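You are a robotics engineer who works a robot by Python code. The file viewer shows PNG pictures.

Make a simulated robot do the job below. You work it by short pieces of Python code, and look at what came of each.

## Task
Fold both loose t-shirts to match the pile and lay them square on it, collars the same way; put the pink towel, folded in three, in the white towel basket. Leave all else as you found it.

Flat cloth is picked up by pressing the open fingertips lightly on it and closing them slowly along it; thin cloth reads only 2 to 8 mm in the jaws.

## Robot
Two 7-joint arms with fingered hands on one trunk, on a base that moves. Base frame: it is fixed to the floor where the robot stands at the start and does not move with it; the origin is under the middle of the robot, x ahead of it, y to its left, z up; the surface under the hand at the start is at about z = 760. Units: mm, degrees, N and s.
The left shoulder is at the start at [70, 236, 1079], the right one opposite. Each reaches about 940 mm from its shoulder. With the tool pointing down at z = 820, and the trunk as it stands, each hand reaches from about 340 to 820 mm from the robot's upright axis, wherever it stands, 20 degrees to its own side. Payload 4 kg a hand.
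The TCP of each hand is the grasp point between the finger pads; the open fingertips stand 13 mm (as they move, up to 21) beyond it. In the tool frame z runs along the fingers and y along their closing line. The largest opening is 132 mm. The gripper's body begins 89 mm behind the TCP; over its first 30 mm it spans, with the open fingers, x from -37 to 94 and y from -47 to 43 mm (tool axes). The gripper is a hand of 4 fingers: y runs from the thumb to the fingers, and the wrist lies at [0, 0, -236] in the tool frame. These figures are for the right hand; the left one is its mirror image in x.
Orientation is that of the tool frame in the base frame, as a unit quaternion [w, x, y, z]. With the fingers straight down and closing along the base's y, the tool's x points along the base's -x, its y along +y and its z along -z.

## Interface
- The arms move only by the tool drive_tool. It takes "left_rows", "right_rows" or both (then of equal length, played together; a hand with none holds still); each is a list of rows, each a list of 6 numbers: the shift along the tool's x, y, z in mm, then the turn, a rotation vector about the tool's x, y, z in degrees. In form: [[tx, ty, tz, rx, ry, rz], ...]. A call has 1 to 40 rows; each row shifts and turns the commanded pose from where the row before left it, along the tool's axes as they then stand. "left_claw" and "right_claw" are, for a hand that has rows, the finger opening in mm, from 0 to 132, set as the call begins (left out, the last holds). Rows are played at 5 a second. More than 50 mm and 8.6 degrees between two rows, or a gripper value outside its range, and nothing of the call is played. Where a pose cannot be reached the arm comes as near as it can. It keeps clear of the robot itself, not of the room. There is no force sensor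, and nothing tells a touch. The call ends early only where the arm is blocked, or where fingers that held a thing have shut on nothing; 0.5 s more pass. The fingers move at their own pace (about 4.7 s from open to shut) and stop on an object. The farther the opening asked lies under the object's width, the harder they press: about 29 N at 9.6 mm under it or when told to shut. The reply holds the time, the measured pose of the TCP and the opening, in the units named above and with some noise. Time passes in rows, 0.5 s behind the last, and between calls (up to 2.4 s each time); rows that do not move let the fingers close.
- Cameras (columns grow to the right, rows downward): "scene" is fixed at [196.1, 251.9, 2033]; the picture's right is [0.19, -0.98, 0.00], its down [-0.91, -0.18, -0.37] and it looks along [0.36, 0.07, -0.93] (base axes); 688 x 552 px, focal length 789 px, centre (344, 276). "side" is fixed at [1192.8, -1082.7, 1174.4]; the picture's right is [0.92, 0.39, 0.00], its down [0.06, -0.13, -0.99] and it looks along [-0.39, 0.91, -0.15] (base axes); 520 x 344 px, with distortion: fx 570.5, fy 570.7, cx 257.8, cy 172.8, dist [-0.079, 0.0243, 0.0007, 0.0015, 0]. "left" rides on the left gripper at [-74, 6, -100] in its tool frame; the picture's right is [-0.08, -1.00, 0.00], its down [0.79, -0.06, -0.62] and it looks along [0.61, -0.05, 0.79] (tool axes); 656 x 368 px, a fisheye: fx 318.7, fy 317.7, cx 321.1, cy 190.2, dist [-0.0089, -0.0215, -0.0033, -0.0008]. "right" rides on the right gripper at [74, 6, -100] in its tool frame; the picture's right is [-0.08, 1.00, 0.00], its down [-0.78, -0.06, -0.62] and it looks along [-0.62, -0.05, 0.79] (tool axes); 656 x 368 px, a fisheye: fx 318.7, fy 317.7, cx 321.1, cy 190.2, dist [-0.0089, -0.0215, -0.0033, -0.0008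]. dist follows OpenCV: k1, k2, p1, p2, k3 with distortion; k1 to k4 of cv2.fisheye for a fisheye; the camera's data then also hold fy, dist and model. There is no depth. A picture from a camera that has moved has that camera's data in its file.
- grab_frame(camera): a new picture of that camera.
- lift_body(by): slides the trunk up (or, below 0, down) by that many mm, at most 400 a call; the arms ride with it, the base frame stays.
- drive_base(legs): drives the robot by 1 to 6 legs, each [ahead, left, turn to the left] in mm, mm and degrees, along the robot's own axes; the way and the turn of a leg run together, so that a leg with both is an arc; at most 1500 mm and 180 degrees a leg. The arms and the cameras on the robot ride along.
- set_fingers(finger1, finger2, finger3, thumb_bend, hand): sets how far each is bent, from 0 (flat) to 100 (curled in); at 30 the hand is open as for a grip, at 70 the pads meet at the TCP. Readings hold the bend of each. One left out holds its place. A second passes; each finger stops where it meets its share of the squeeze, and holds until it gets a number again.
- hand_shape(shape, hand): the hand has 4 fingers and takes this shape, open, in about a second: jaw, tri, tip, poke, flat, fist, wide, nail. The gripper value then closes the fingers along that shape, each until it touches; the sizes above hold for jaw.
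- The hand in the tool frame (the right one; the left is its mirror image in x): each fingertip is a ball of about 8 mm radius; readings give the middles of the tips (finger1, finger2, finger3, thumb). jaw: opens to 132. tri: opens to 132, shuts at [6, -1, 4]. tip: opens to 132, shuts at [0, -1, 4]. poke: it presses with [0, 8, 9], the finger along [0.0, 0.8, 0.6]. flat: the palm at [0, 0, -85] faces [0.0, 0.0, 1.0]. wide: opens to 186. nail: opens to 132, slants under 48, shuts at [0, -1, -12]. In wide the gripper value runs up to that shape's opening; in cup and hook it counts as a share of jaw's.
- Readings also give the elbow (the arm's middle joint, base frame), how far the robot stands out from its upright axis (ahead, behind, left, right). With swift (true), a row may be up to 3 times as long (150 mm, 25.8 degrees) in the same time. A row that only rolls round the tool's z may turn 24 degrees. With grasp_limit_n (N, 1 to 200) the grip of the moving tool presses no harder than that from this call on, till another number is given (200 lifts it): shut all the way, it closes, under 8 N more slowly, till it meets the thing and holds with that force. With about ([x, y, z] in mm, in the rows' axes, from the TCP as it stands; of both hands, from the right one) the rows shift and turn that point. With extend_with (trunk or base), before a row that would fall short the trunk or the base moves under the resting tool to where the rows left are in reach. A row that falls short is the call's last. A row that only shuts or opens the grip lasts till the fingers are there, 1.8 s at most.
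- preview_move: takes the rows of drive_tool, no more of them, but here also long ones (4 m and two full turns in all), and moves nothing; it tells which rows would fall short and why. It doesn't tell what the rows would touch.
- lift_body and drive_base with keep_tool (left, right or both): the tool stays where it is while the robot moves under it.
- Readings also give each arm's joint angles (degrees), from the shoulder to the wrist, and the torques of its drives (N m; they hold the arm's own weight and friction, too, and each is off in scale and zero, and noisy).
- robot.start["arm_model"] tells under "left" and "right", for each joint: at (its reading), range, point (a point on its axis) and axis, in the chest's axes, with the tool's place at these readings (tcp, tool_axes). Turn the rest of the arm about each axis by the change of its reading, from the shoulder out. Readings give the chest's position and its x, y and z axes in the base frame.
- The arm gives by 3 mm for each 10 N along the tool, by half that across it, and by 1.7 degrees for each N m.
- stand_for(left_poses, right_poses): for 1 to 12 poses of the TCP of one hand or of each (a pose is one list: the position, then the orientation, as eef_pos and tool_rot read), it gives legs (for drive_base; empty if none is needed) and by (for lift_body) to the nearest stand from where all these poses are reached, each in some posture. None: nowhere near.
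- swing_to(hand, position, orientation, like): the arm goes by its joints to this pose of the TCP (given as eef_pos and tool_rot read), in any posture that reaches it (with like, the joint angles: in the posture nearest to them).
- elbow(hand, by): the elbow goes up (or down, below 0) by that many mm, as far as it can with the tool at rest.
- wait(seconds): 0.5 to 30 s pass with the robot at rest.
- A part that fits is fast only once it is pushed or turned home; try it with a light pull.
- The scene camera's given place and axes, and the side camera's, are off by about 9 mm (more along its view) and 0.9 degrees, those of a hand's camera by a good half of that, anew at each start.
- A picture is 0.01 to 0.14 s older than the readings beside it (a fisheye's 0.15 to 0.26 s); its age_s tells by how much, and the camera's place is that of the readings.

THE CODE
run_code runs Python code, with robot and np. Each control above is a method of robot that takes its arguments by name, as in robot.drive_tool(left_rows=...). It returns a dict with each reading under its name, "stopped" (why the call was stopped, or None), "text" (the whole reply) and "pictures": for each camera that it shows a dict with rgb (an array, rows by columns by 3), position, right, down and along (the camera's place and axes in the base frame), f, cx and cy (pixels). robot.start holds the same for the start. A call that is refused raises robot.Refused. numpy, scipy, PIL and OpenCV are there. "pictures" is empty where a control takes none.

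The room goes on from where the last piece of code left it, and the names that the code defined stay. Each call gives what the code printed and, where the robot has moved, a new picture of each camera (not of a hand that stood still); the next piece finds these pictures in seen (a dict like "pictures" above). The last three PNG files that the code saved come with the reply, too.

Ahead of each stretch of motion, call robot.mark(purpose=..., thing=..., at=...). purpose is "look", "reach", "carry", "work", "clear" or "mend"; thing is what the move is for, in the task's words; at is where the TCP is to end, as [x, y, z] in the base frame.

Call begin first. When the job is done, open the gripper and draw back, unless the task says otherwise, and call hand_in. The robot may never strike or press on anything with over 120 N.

Request:
begin()

```text
The code runs in /workdir/runs/start0.
t: 0.0
left_eef_pos: [364.3, 479.9, 919.5]
left_tool_rot: [0.0, -0.003, 1.0, 0.004]
left_opening: 131.9
left_shape: jaw
left_bend: [30.0, 30.0, 30.0, 30.0]
left_fingertips: [[-23.2, 74.5, 5.3], [-0.2, 72.7, 5.4], [23.6, 73.8, 4.7], [0.0, -75.9, 3.8]]
left_joint angles: [5.7, 135.1, -12.5, 121.8, -59.6, 34.2, -145.6]
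left_joint torques: [5.44, 13.12, 6.99, -5.26, -0.11, -0.1, 0.03]
left_elbow: [76.1, 486.1, 1322.0]
right_eef_pos: [477.6, 79.6, 939.4]
right_tool_rot: [-0.005, 0.003, 1.0, -0.002]
right_opening: 131.9
right_shape: jaw
right_bend: [30.0, 30.0, 30.0, 30.0]
right_fingertips: [[23.3, 74.1, 5.0], [-0.4, 73.9, 5.1], [-22.9, 73.8, 4.8], [0.5, -74.8, 4.4]]
right_joint angles: [129.1, -3.1, -109.1, 87.1, -70.7, 40.3, 90.8]
right_joint torques: [19.0, 5.13, 7.52, -4.04, 0.09, 0.21, 0.24]
right_elbow: [343.8, -187.1, 1288.1]
trunk travel left (down, up): [-558.0, 382.0]
robot x, y, heading: [2.1, 1.5, -0.0]
stands out: [520.0, 290.0, 570.0, 300.0]
chest position: [3.0, 2.0, 1078.5]
chest axes: [[1.0, 0.0, -0.0027], [0.0, 1.0, -0.002], [0.0027, 0.002, 1.0]]
at 0 s; pictures: scene, right, left, side
```

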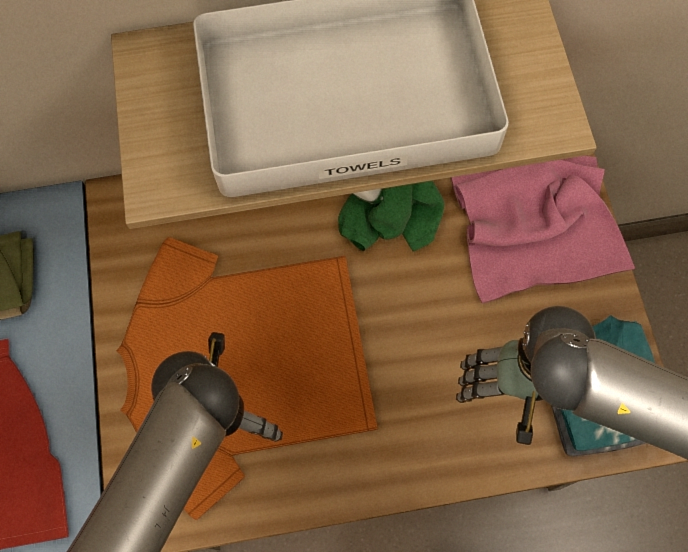

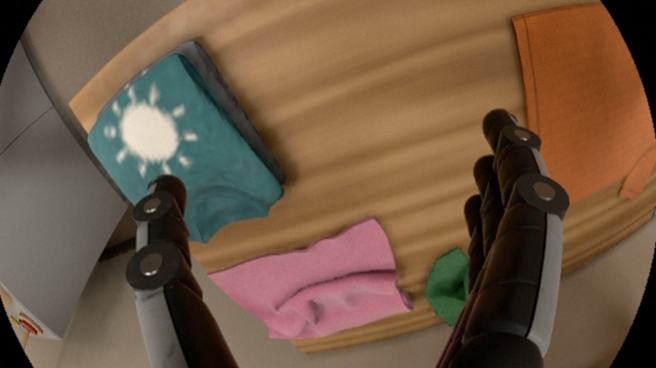

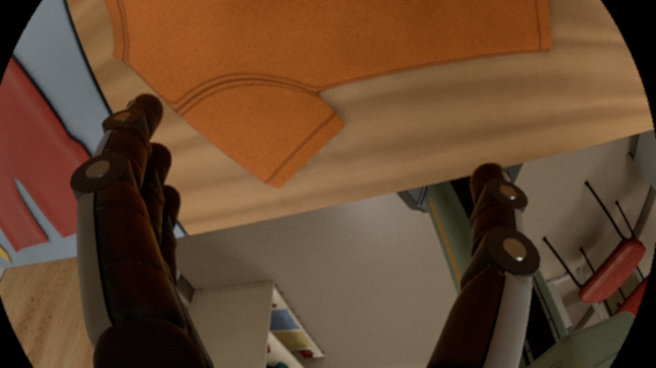

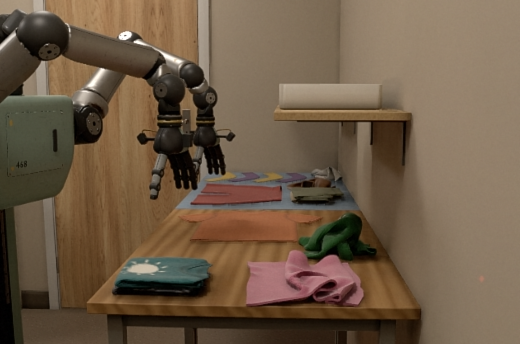

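```python
import cv2, json
from PIL import Image
S=robot.start
print(S.keys())
for k,v in S['pictures'].items():
    print(k,{a:(b if a!='rgb' else b.shape) for a,b in v.items()})
def save(img,name,scale=2,box=None):
    if box is not None:
        img=img[box[1]:box[3],box[0]:box[2]]
    im=cv2.resize(img,None,fx=scale,fy=scale,interpolation=cv2.INTER_CUBIC)
    Image.fromarray(im).save(name)
save(S['pictures']['scene']['rgb'],'scene.png',2.5)
save(S['pictures']['side']['rgb'],'side.png',4,(60,140,450,344))
save(S['pictures']['right']['rgb'],'right.png',2.5)
print(json.dumps(S['arm_model'],default=lambda x: x.tolist() if hasattr(x,'tolist') else str(x)))
```

```text
dict_keys(['stopped', 'text', 't', 'left_eef_pos', 'left_tool_rot', 'left_opening', 'left_shape', 'left_bend', 'left_fingertips', 'left_joint angles', 'left_joint torques', 'left_elbow', 'right_eef_pos', 'right_tool_rot', 'right_opening', 'right_shape', 'right_bend', 'right_fingertips', 'right_joint angles', 'right_joint torques', 'right_elbow', 'trunk travel left (down, up)', 'robot x, y, heading', 'stands out', 'chest position', 'chest axes', 'pictures', 'arm_model'])
scene {'position': array([ 196.1,  251.9, 2033. ]), 'right': array([ 0.1883, -0.9821,  0.    ]), 'down': array([-0.9143, -0.1753, -0.3651]), 'along': array([ 0.3585,  0.0688, -0.931 ]), 'f': 789.1, 'cx': 344.0, 'cy': 276.0, 'age_s': 0.098, 'rgb': (552, 688, 3)}
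right {'position': array([ 404.6,   85.7, 1040.7]), 'right': array([ 0.0832,  0.9965, -0.0039]), 'down': array([ 0.7888, -0.0635,  0.6114]), 'along': array([ 0.609 , -0.0539, -0.7913]), 'f': 318.7, 'cx': 321.1, 'cy': 190.2, 'fy': 317.7, 'dist': array([-0.0089, -0.0215, -0.0033, -0.0008]), 'model': 'fisheye', 'age_s': 0.212, 'rgb': (368, 656, 3)}
left {'position': array([ 438. ,  484.7, 1019.4]), 'right': array([ 0.0856, -0.9963, -0.0062]), 'down': array([-0.7853, -0.0713,  0.6151]), 'along': array([-0.6132, -0.0477, -0.7885]), 'f': 318.7, 'cx': 321.1, 'cy': 190.2, 'fy': 317.7, 'dist': array([-0.0089, -0.0215, -0.0033, -0.0008]), 'model': 'fisheye', 'age_s': 0.238, 'rgb': (368, 656, 3)}
side {'position': array([ 1192.8, -1082.7,  1174.4]), 'right': array([0.9207, 0.3903, 0.    ]), 'down': array([ 0.0567, -0.1337, -0.9894]), 'along': array([-0.3861,  0.9109, -0.1452]), 'f': 570.5, 'cx': 257.8, 'cy': 172.8, 'fy': 570.7, 'dist': array([-0.079 ,  0.0243,  0.0007,  0.0015,  0.    ]), 'model': 'radial', 'age_s': 0.067, 'rgb': (344, 520, 3)}
{"left": {"at": [5.72, 135.09, -12.46, 121.85, -59.57, 34.24, -145.56], "range": [[-66.0, 170.0], [-23.0, 147.0], [-147.0, 147.0], [2.0, 144.0], [-84.0, 84.0], [-115.0, 115.0], [-172.0, 172.0]], "point": [[67.1, 160.1, 0.8], [67.1, 233.4, 0.9], [59.5, 306.8, 74.5], [72.9, 482.9, 244.5], [332.9, 436.4, 145.9], [358.0, 473.7, 81.6], [358.3, 474.3, 26.6]], "axis": [[0.0, -1.0, -0.002], [0.9948, -0.0002, 0.1023], [0.0725, -0.7045, -0.706], [-0.1441, 0.693, -0.7064], [-0.4592, -0.6792, -0.5726], [-0.8288, 0.5596, 0.0009], [-0.006, -0.0105, 0.9999]], "slides": [false, false, false, false, false, false, false], "tcp": [359.4, 476.2, -154.7], "tool_axes": [[-1.0, -0.0072, -0.006], [-0.0073, 0.9999, 0.0105], [0.006, 0.0105, -0.9999]]}, "right": {"at":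 [129.1, -3.07, -109.07, 87.13, -70.75, 40.34, 90.82], "range": [[-66.0, 170.0], [-23.0, 147.0], [-147.0, 147.0], [2.0, 144.0], [-84.0, 84.0], [-115.0, 115.0], [-172.0, 172.0]], "point": [[67.1, -164.4, 0.1], [67.1, -237.7, 0.0], [147.7, -232.2, 65.8], [341.0, -189.8, 210.6], [422.6, 75.3, 160.5], [473.3, 75.7, 100.5], [473.1, 75.8, 45.5]], "axis": [[0.0, -1.0, -0.002], [0.6327, 0.0015, -0.7744], [0.7733, 0.0523, 0.6319], [-0.6115, 0.3248, 0.7215], [0.7639, 0.0051, 0.6453], [-0.0073, 1.0, 0.0008], [-0.0027, 0.0007, -1.0]], "slides": [false, false, false, false, false, false, false], "tcp": [472.6, 75.9, -135.8], "tool_axes": [[-1.0, 0.007, 0.0027], [0.007, 1.0, 0.0007], [-0.0027, 0.0007, -1.0]]}}
at 0 s; pictures: scene.png, side.png, right.png
```

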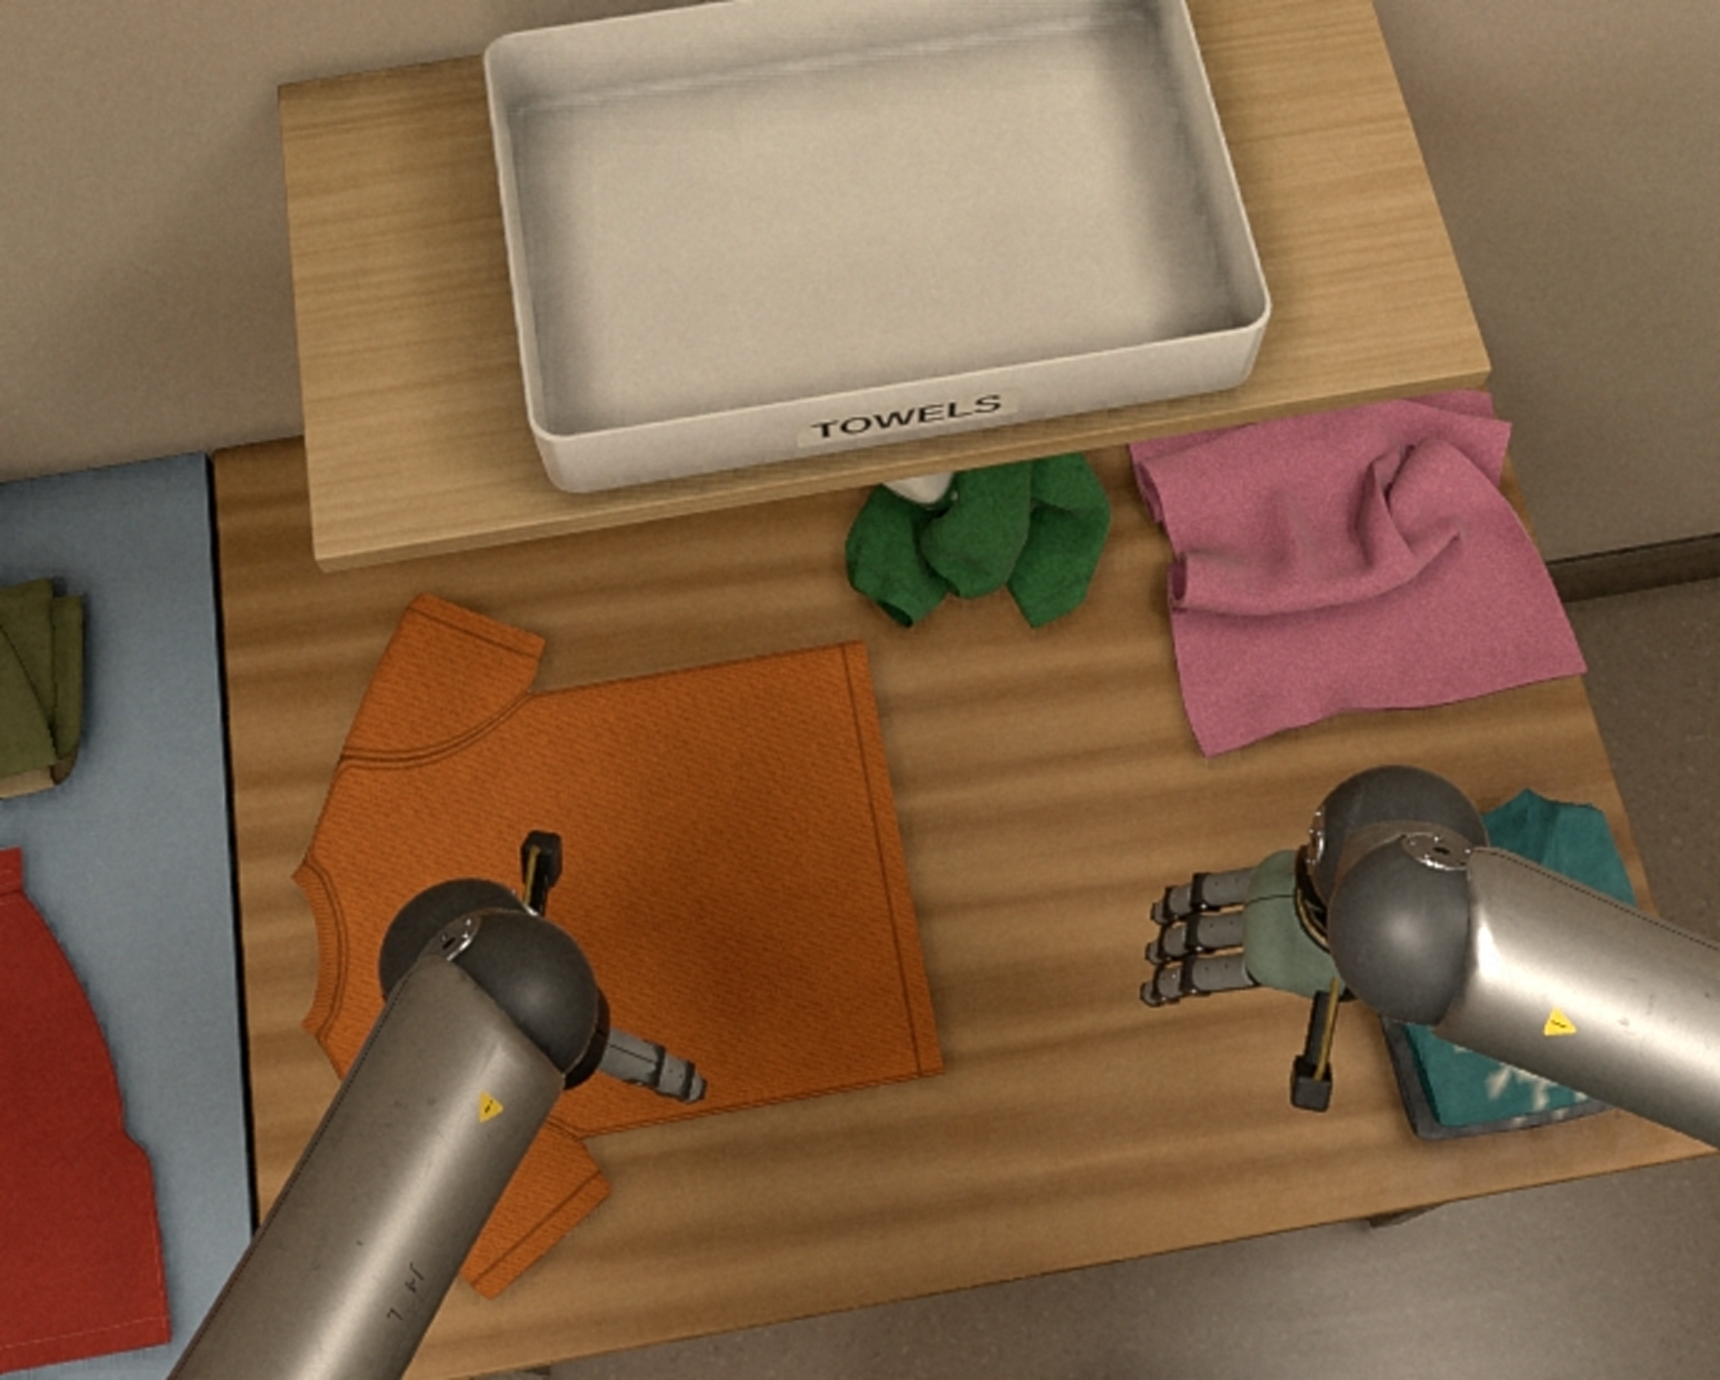

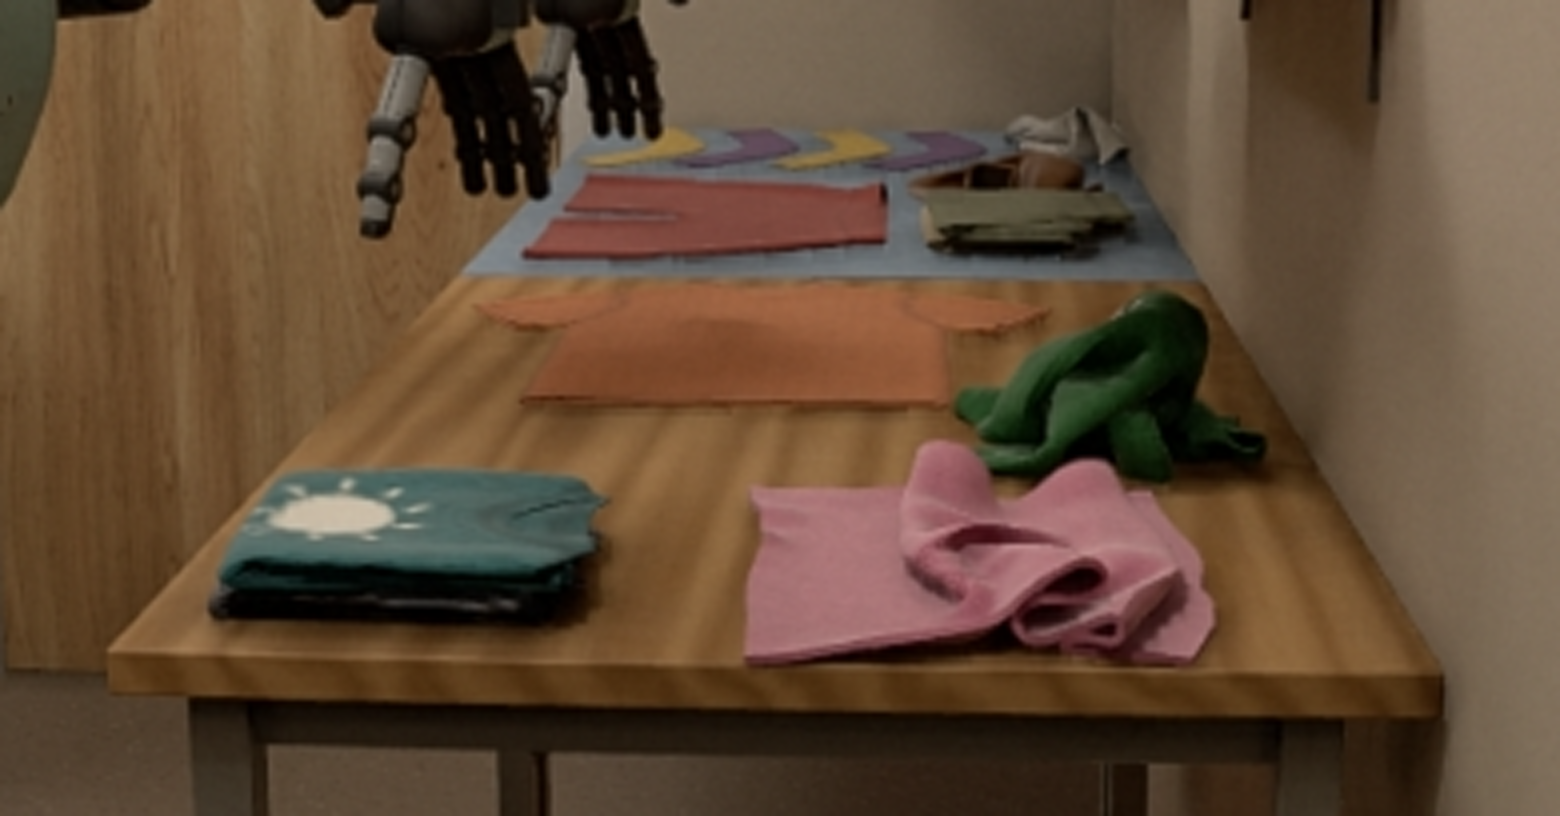

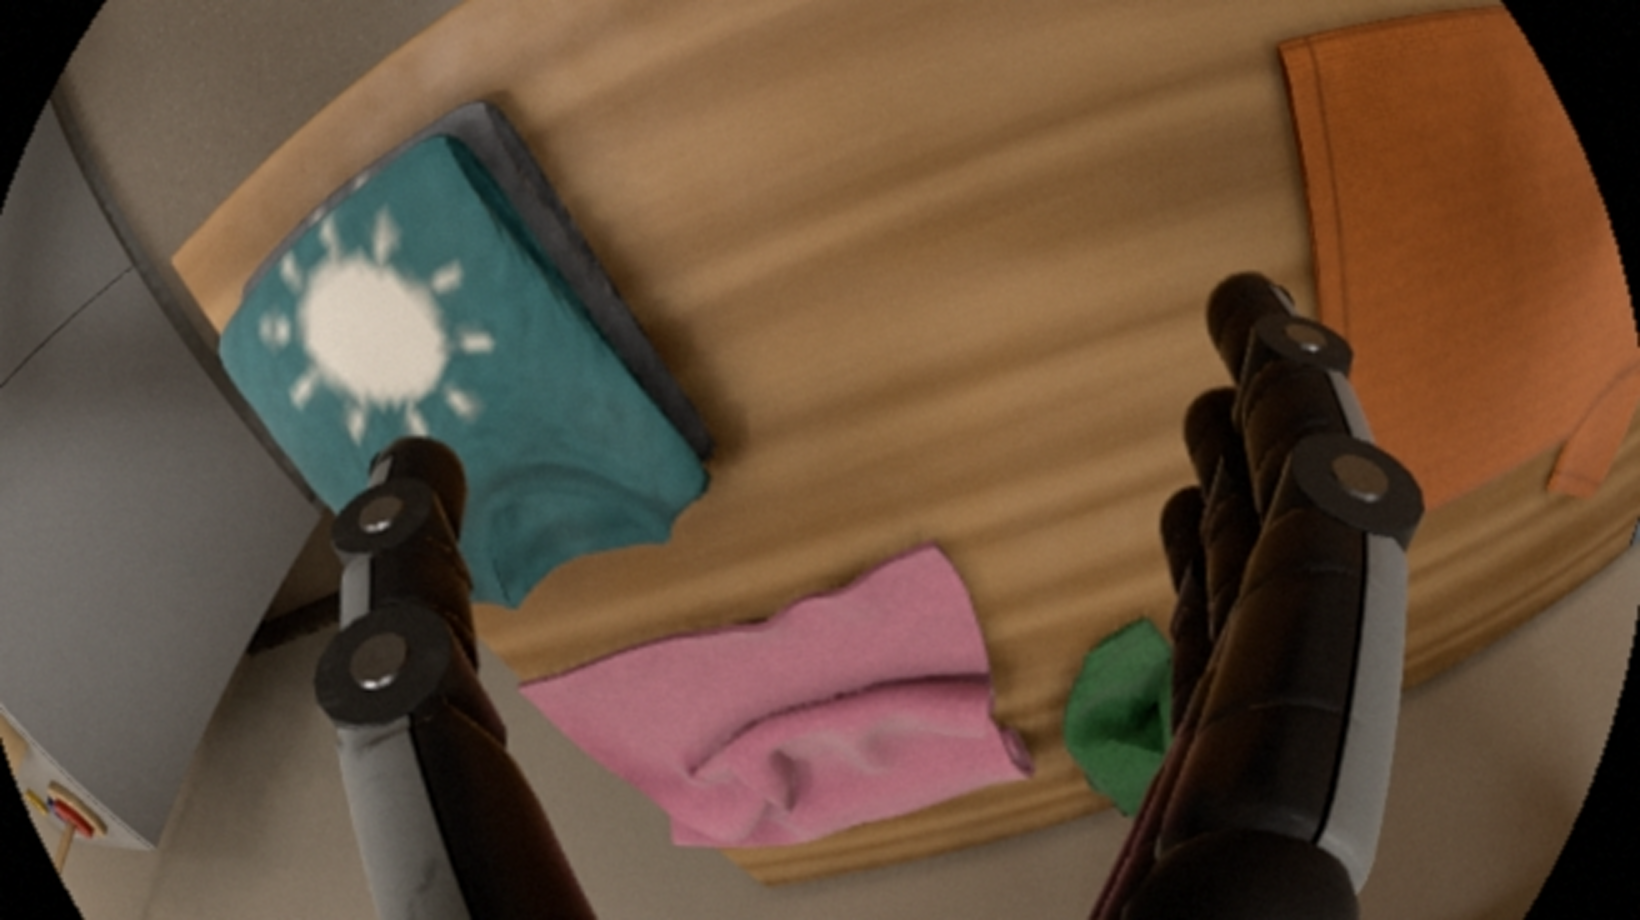

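```python
from scipy.spatial.transform import Rotation as Rot
def camR(c): return np.array([c['right'],c['down'],c['along']])
def project(c,P):
    P=np.asarray(P,float); sh=P.shape[:-1]; P=P.reshape(-1,3)
    q=(P-c['position'])@camR(c).T
    m=c.get('model'); fx=c['f']; fy=c.get('fy',fx)
    if m=='fisheye':
        r=np.hypot(q[:,0],q[:,1]); th=np.arctan2(r,q[:,2]); k=c['dist']
        td=th*(1+k[0]*th**2+k[1]*th**4+k[2]*th**6+k[3]*th**8)
        x=td*q[:,0]/np.maximum(r,1e-9); y=td*q[:,1]/np.maximum(r,1e-9)
        bad=th>1.45
    else:
        x=q[:,0]/q[:,2]; y=q[:,1]/q[:,2]; bad=q[:,2]<=0
        if m=='radial':
            k1,k2,p1,p2,k3=c['dist']; r2=x*x+y*y; s=1+k1*r2+k2*r2**2+k3*r2**3
            x,y=x*s+2*p1*x*y+p2*(r2+2*x*x), y*s+p1*(r2+2*y*y)+2*p2*x*y
    u=np.stack([c['cx']+fx*x,c['cy']+fy*y],-1); u[bad]=-1e4
    return u.reshape(*sh,2)
def ray(c,uv):
    uv=np.asarray(uv,float).reshape(-1,2); fx=c['f']; fy=c.get('fy',fx); m=c.get('model')
    x=(uv[:,0]-c['cx'])/fx; y=(uv[:,1]-c['cy'])/fy
    if m=='fisheye':
        td=np.hypot(x,y); th=td.copy(); k=c['dist']
        for _ in range(30): th=td/(1+k[0]*th**2+k[1]*th**4+k[2]*th**6+k[3]*th**8)
        d=np.stack([np.sin(th)*x/np.maximum(td,1e-9),np.sin(th)*y/np.maximum(td,1e-9),np.cos(th)],-1)
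    else:
        if m=='radial':
            K=np.array([[fx,0,c['cx']],[0,fy,c['cy']],[0,0,1]])
            p=cv2.undistortPoints(uv.reshape(-1,1,2),K,np.array(c['dist'])).reshape(-1,2); x,y=p[:,0],p[:,1]
        d=np.stack([x,y,np.ones_like(x)],-1); d/=np.linalg.norm(d,axis=1,keepdims=True)
    return d@camR(c)
def back(c,uv,z=760):
    d=ray(c,uv); t=(z-c['position'][2])/d[:,2]
    return np.squeeze(c['position']+d*t[:,None])
def tri(obs):
    A=np.zeros((3,3));b=np.zeros(3)
    for c,uv in obs:
        d=ray(c,uv)[0]; M=np.eye(3)-np.outer(d,d); A+=M; b+=M@c['position']
    P=np.linalg.solve(A,b)
    return P,[float(np.linalg.norm((np.eye(3)-np.outer(ray(c,uv)[0],ray(c,uv)[0]))@(P-c['position']))) for c,uv in obs]
np.set_printoptions(precision=1,suppress=True,linewidth=160)
P0=S['pictures']; sc=P0['scene']; sd=P0['side']
for n,uv in dict(tbl_farL=(86,182),tbl_nearL=(103,491),tbl_near1=(160,552),tbl_near2=(680,463),tbl_R=(634,268),tbl_R2=(645,312),
   hemfar=(345,256.5),hemnear=(377,429),pinkNL=(484,302),pinkNR=(634,268)).items():
    print(n,back(sc,uv))
for n,uv in dict(nearR=(87.3,303),farR=(420.5,308.5),nearL=(176,209.5),farL=(359,210),hemnear=(190.5,240.3),hemfar=(297.5,241),pinkNR=(246.5,305.5),pinkNL=(248,262)).items():
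    print('side',n,back(sd,uv))
print(tri([(sc,(345,256.5)),(sd,(297.5,241))]))
print(tri([(sc,(377,429)),(sd,(190.5,240.3))]))
print(tri([(sc,(377,429)),(sd,(190.5,240.3)),(P0['right'],(512,18)),(P0['left'],(551,50))]))
print(tri([(P0['right'],(512,18)),(P0['left'],(551,50))]))
print(back(P0['right'],(512,18)),back(P0['left'],(551,50)))
print(tri([(sc,(634,268)),(sd,(246.5,305.5))]), back(P0['right'],(208,275.5)))
print(tri([(sc,(484,302)),(sd,(248,262))]), back(P0['right'],(374.5,218)))
```

```text
tbl_farL [778.2 841.1 760. ]
tbl_nearL [260.2 648.4 760. ]
tbl_near1 [189.8 536.3 760. ]
tbl_near2 [ 473.9 -237.2  760. ]
tbl_R [ 796.  -146.7  760. ]
tbl_R2 [ 718.1 -169.7  760. ]
hemfar [722.6 351.2 760. ]
hemnear [436.4 243.9 760. ]
pinkNL [684.5 101.8 760. ]
pinkNR [ 796.  -146.7  760. ]
side nearR [ 469.8 -237.2  760. ]
side farR [1076.2   -9.2  760. ]
side nearL [171.9 595.5 760. ]
side farL [760.7 836.2 760. ]
side hemnear [421.9 257.5 760. ]
side hemfar [697.2 367.1 760. ]
side pinkNR [ 761.8 -122.1  760. ]
side pinkNL [650.  136.9 760. ]
(array([711.3, 347.1, 769.4]), [7.502622673878991, 7.502622673879001])
(array([433.3, 242.5, 765.4]), [2.480459072723762, 2.4804590727237645])
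(array([429.1, 254.2, 761.8]), [12.375051138057065, 4.5849685965295635, 7.647967911985723, 8.465659573730658])
(array([427.9, 264. , 760.7]), [0.7311148586857414, 0.7311148586856661])
[428.7 264.4 760. ] [427.2 263.5 760. ]
(array([ 781.3, -145.8,  774.1]), [8.451598052023781, 8.45159805202394]) [ 773.  -121.3  760. ]
(array([672.8, 100.7, 775. ]), [6.339023172244996, 6.339023172245099]) [668.3 127.4 760. ]
at 0 s; pictures: none, as the robot has not moved
```

```python
def zoom(img,box,scale,name=None,step=10,gain=1.0):
    x0,y0,x1,y1=box
    crop=img[y0:y1,x0:x1].astype(np.float32)
    if gain!=1: crop=255*(crop/255)**(1/gain)
    im=cv2.resize(np.clip(crop,0,255).astype(np.uint8),None,fx=scale,fy=scale,interpolation=cv2.INTER_CUBIC)
    im=np.ascontiguousarray(im)
    for x in range((x0//step+1)*step,x1,step):
        X=int((x-x0+0.5)*scale); cv2.line(im,(X,0),(X,8),(255,255,0),1)
        if x%(2*step)==0: cv2.putText(im,str(x),(X-12,22),0,0.42,(255,255,0),1)
    for y in range((y0//step+1)*step,y1,step):
        Y=int((y-y0+0.5)*scale); cv2.line(im,(0,Y),(8,Y),(255,255,0),1)
        if y%(2*step)==0: cv2.putText(im,str(y),(10,Y+4),0,0.42,(255,255,0),1)
    if name: Image.fromarray(im).save(name)
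    return im
def avg(cam,n=6):
    fs=[robot.grab_frame(camera=cam)['pictures'][cam] for _ in range(n)]
    c=dict(fs[-1]); c['rgb']=np.mean([f['rgb'] for f in fs],0).astype(np.uint8); return c
A0={k:avg(k) for k in ['scene','side','left','right']}
zoom(A0['side']['rgb'],(260,190,400,320),9,'a.png',gain=1.5)
zoom(A0['scene']['rgb'],(320,150,660,320),4.5,'b.png',gain=1.3)
zoom(A0['side']['rgb'],(120,60,440,260),4.5,'c.png',gain=1.4)
```

```text
at 0 s; pictures: a.png, b.png, c.png
```

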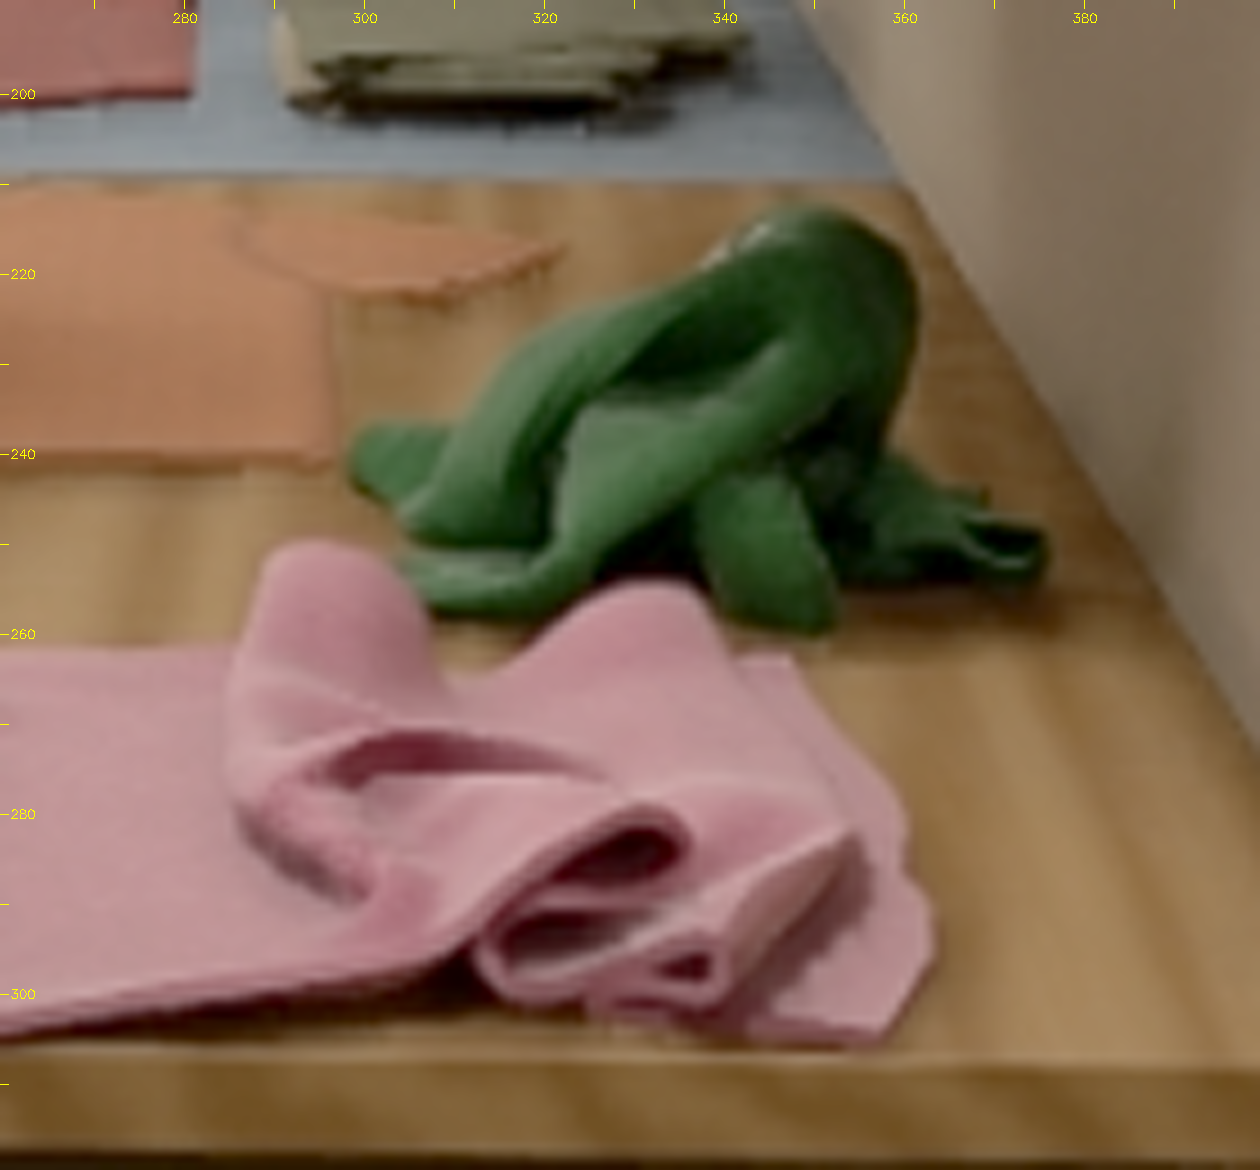

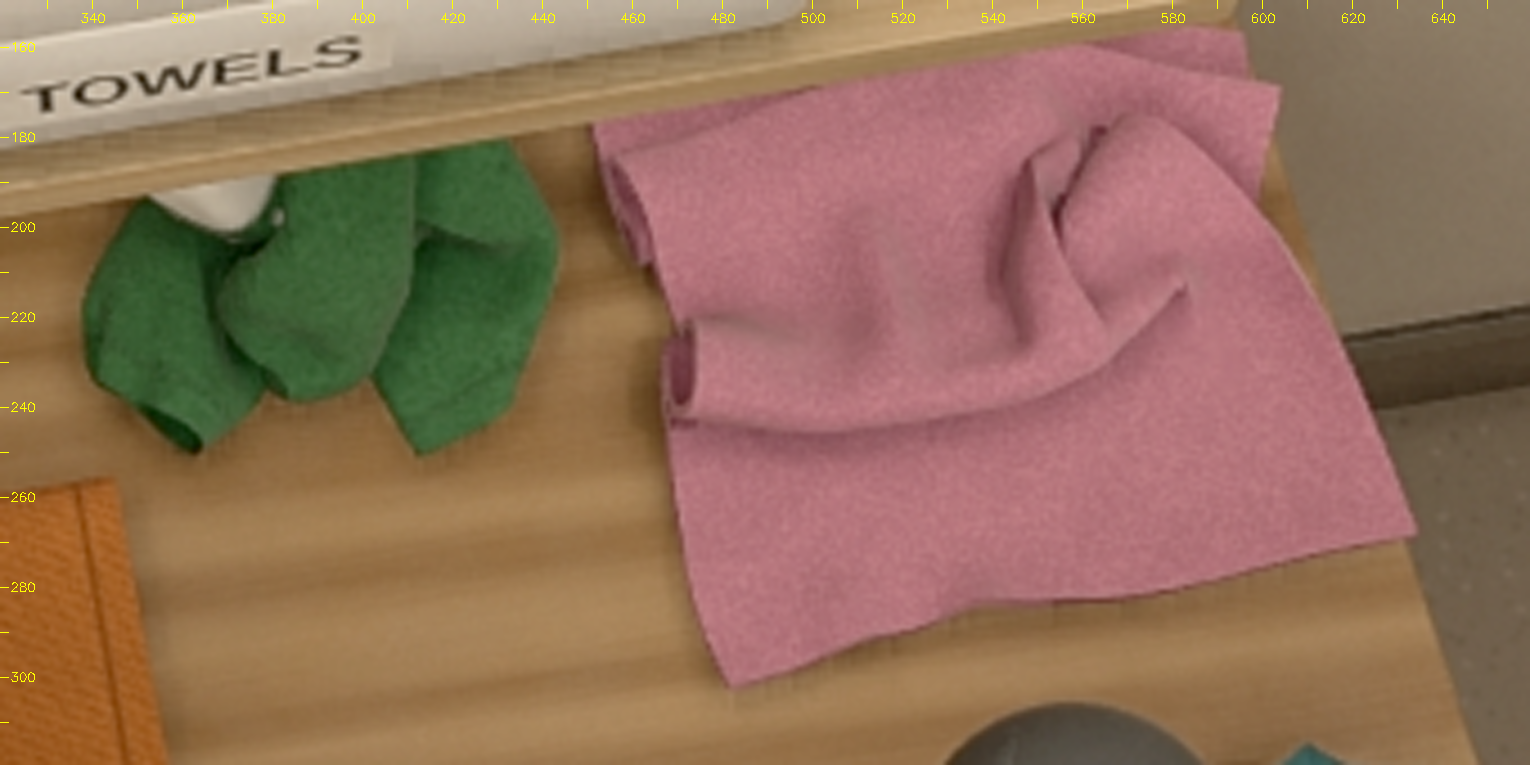

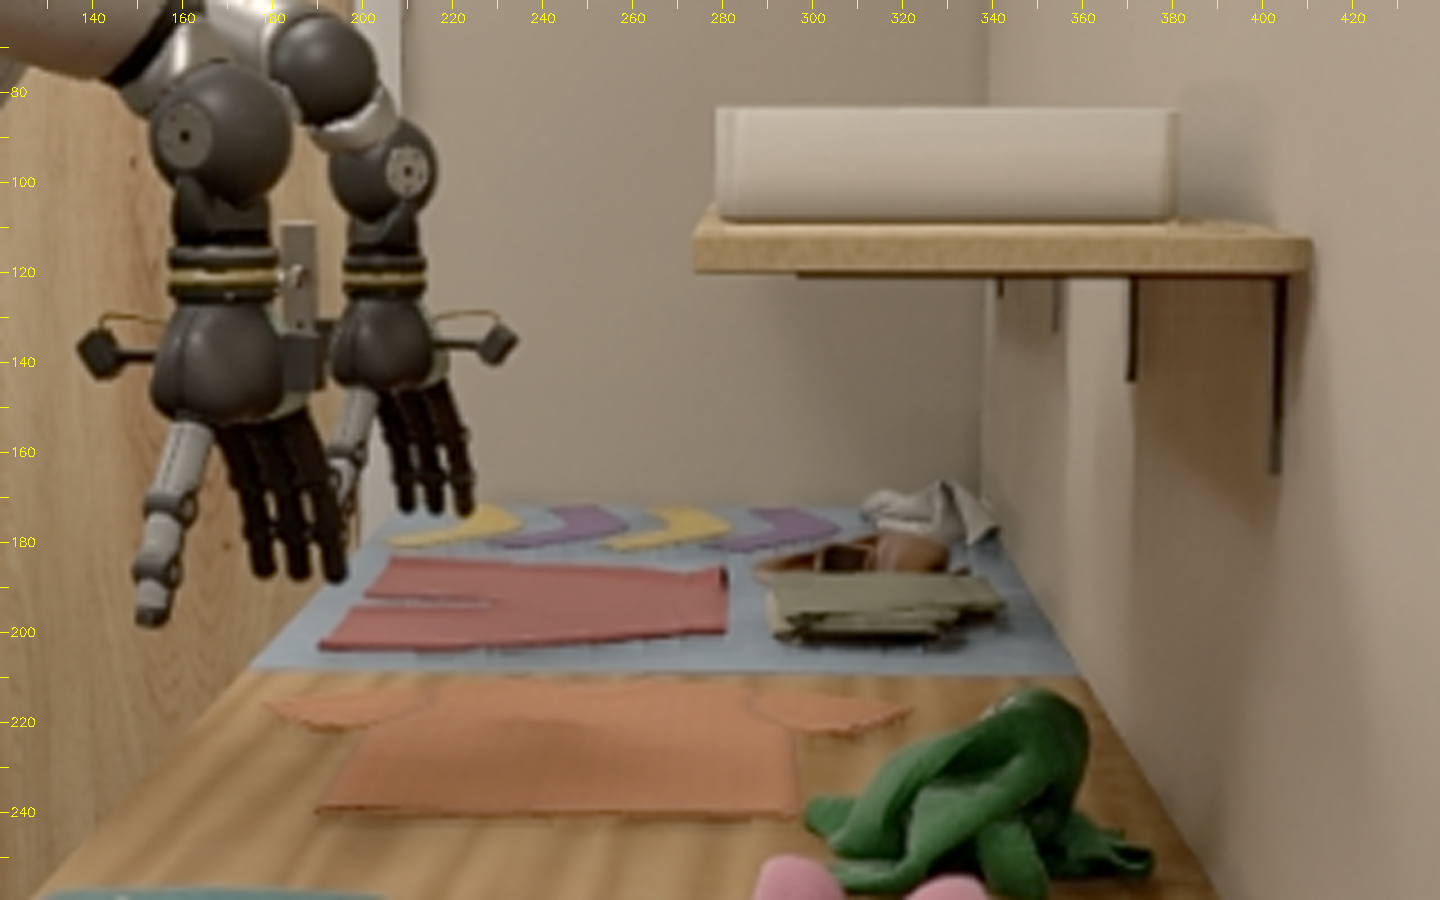

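```python
zoom(A0['scene']['rgb'],(70,170,400,552),4,'a.png',gain=1.3)
zoom(A0['left']['rgb'],(60,0,656,260),3,'b.png',gain=1.6)
zoom(A0['right']['rgb'],(50,0,656,368),3,'c.png',gain=1.4)
def pose(r,h): 
    q=r[h+'_tool_rot']; return np.array(r[h+'_eef_pos'],float),Rot.from_quat([q[1],q[2],q[3],q[0]]).as_matrix()
for h in ['left','right']:
    p,R=pose(S,h); T=p+np.array(S[h+'_fingertips'])@R.T
    print(h,T,'\nscene',project(sc,T),'\nside',project(sd,T),'\nown',project(P0[h],T))
```

```text
left [[387.1 554.6 914.8]
 [364.1 552.6 914.7]
 [340.3 553.6 915.4]
 [364.8 404.  915.1]] 
scene [[161.6 402.1]
 [158.5 418.1]
 [153.2 434.4]
 [260.5 437.3]] 
side [[225.9 170.4]
 [219.3 170.1]
 [212.9 169.5]
 [197.2 176.4]] 
own [[138.6 117.5]
 [152.7 164.6]
 [161.4 206.6]
 [485.7 188.2]]
right [[454.7 153.8 934.3]
 [478.4 153.5 934. ]
 [500.9 153.2 934.1]
 [476.6   4.8 935.3]] 
scene [[447.2 405.4]
 [449.8 389.3]
 [452.2 374. ]
 [554.9 409.9]] 
side [[180.3 184.8]
 [188.3 185.5]
 [196.1 186.1]
 [155.2 194.9]] 
own [[501.1 116.3]
 [489.7 164.5]
 [479.1 203.7]
 [158.1 184.7]]
at 0 s; pictures: a.png, b.png, c.png
```

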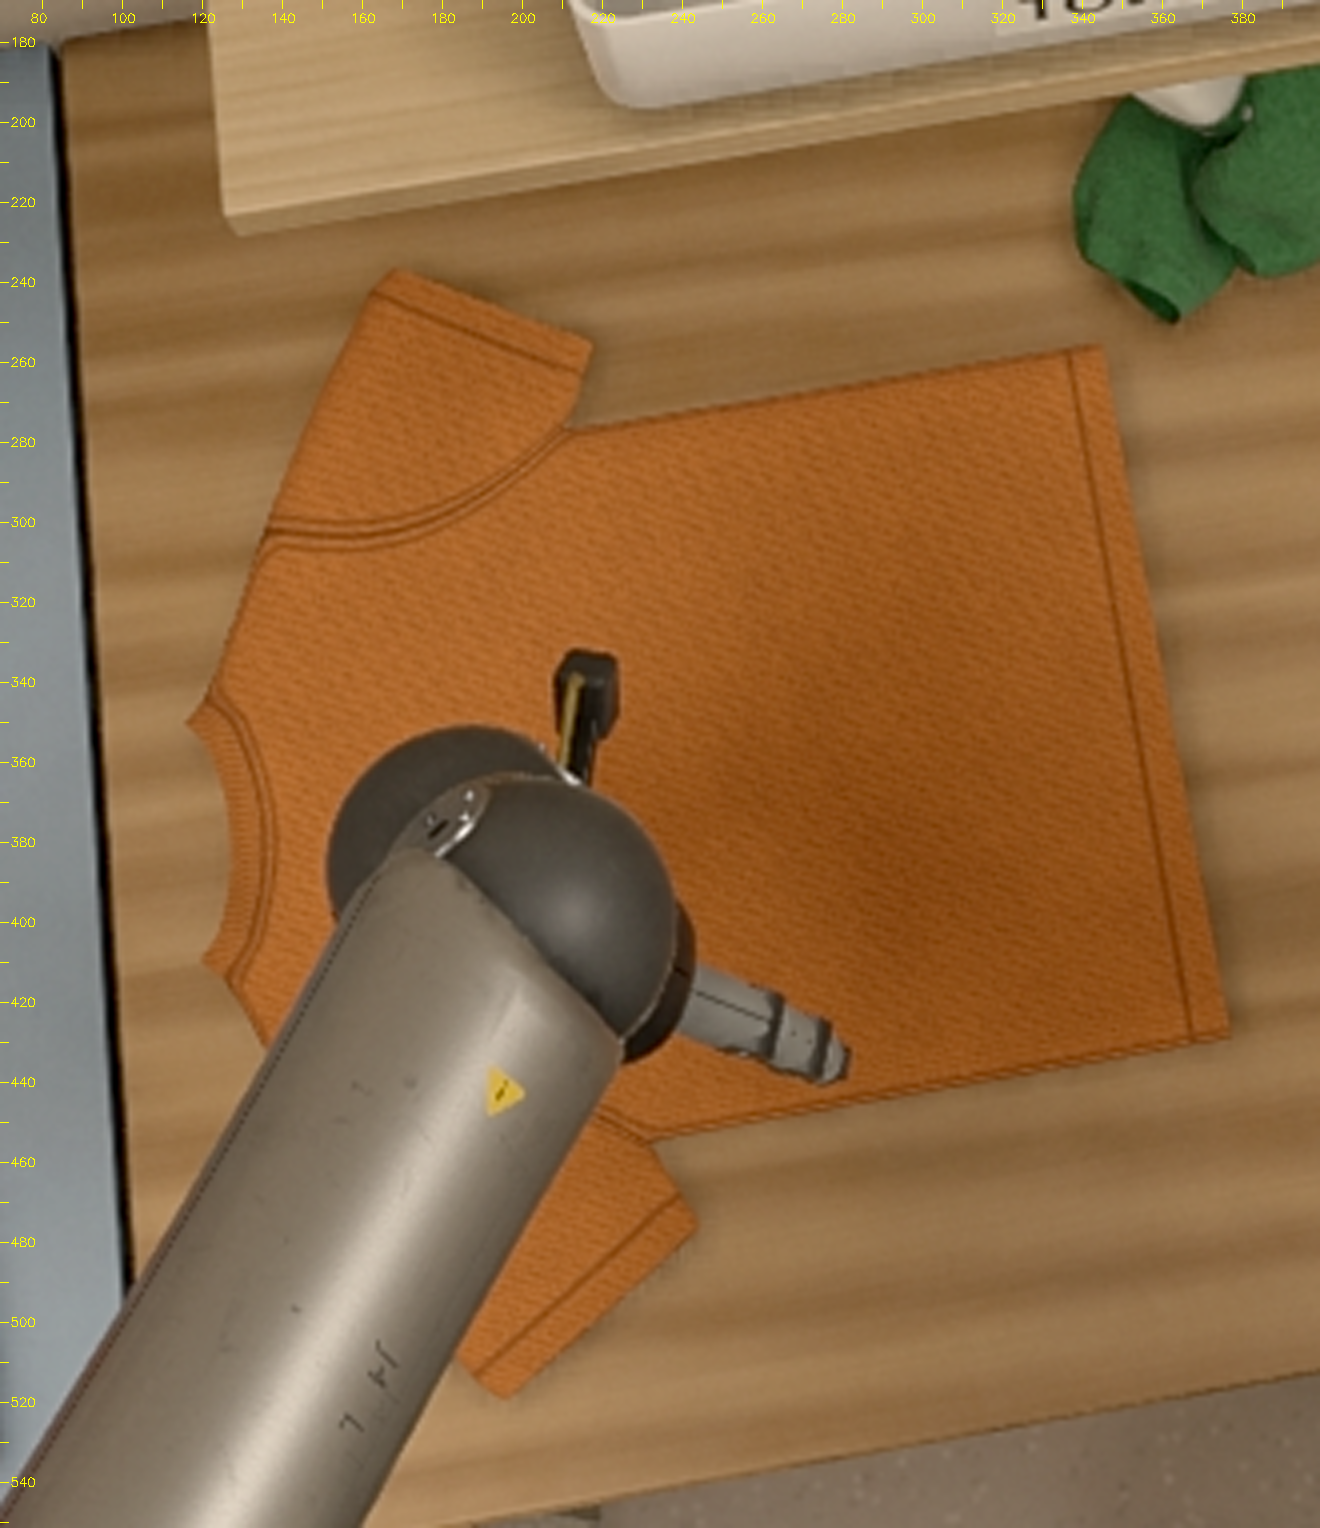

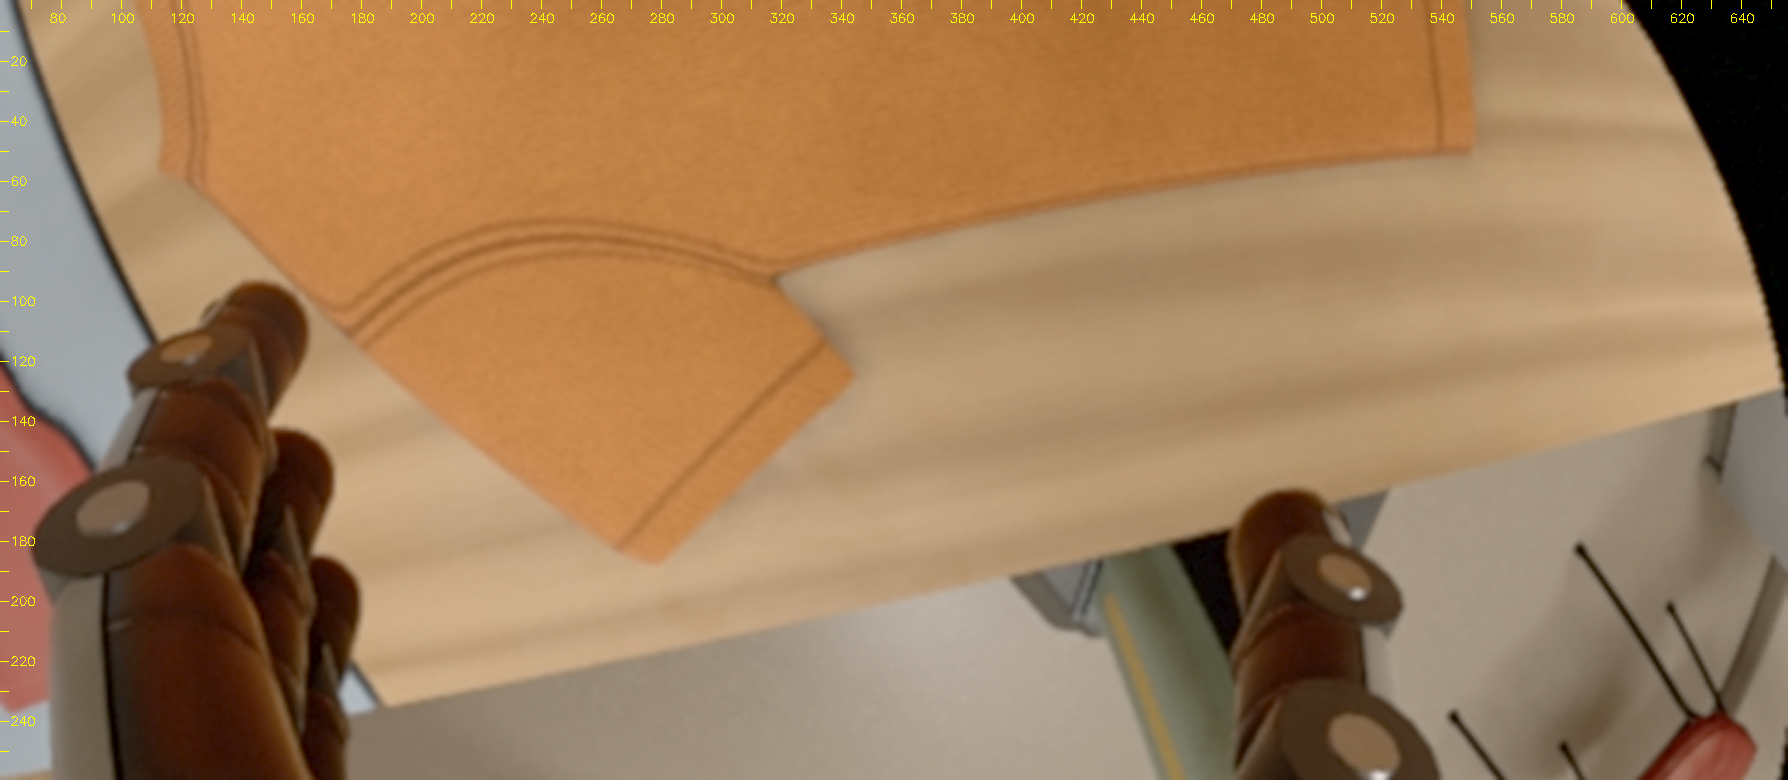

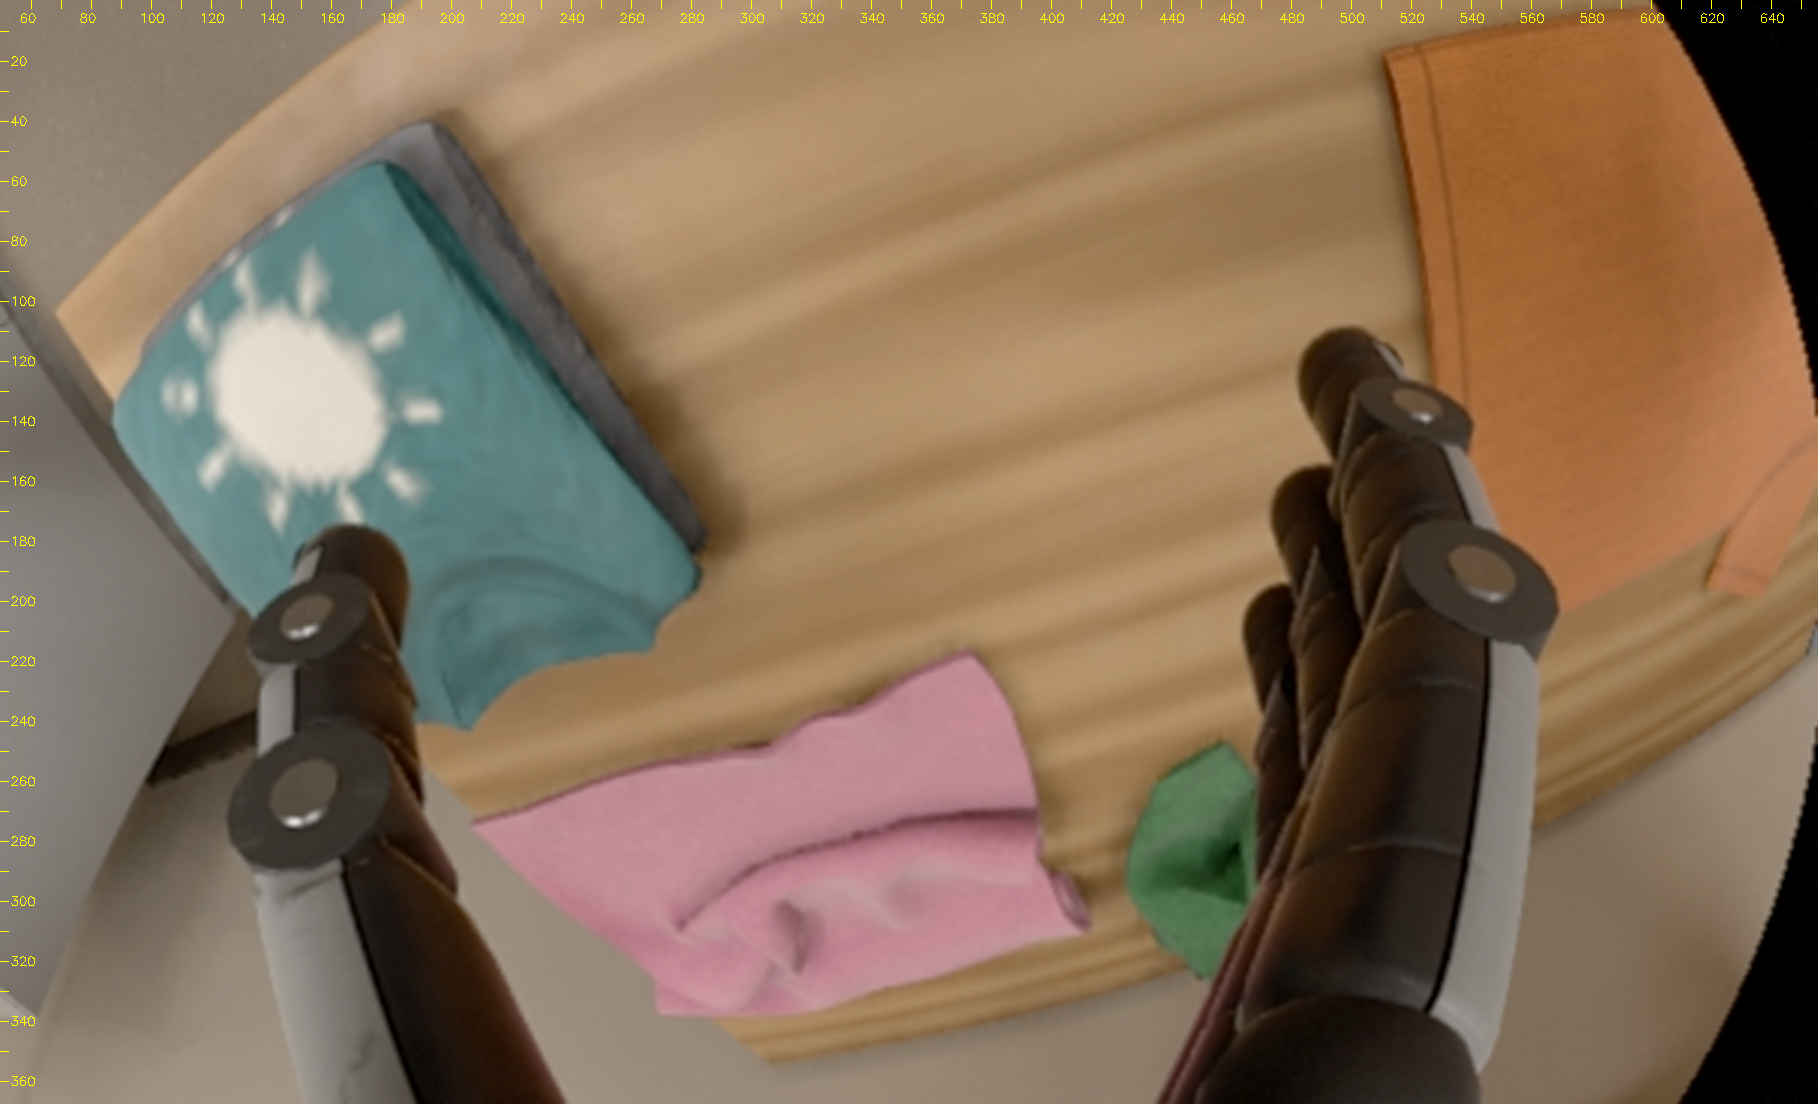

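```python
zoom(A0['scene']['rgb'],(440,300,688,500),6,'a.png',gain=1.3)
zoom(A0['side']['rgb'],(80,150,260,320),8,'b.png',gain=1.5)
zoom(A0['scene']['rgb'],(100,0,620,240),3,'c.png',gain=1.0)
```

```text
at 0 s; pictures: a.png, b.png, c.png
```

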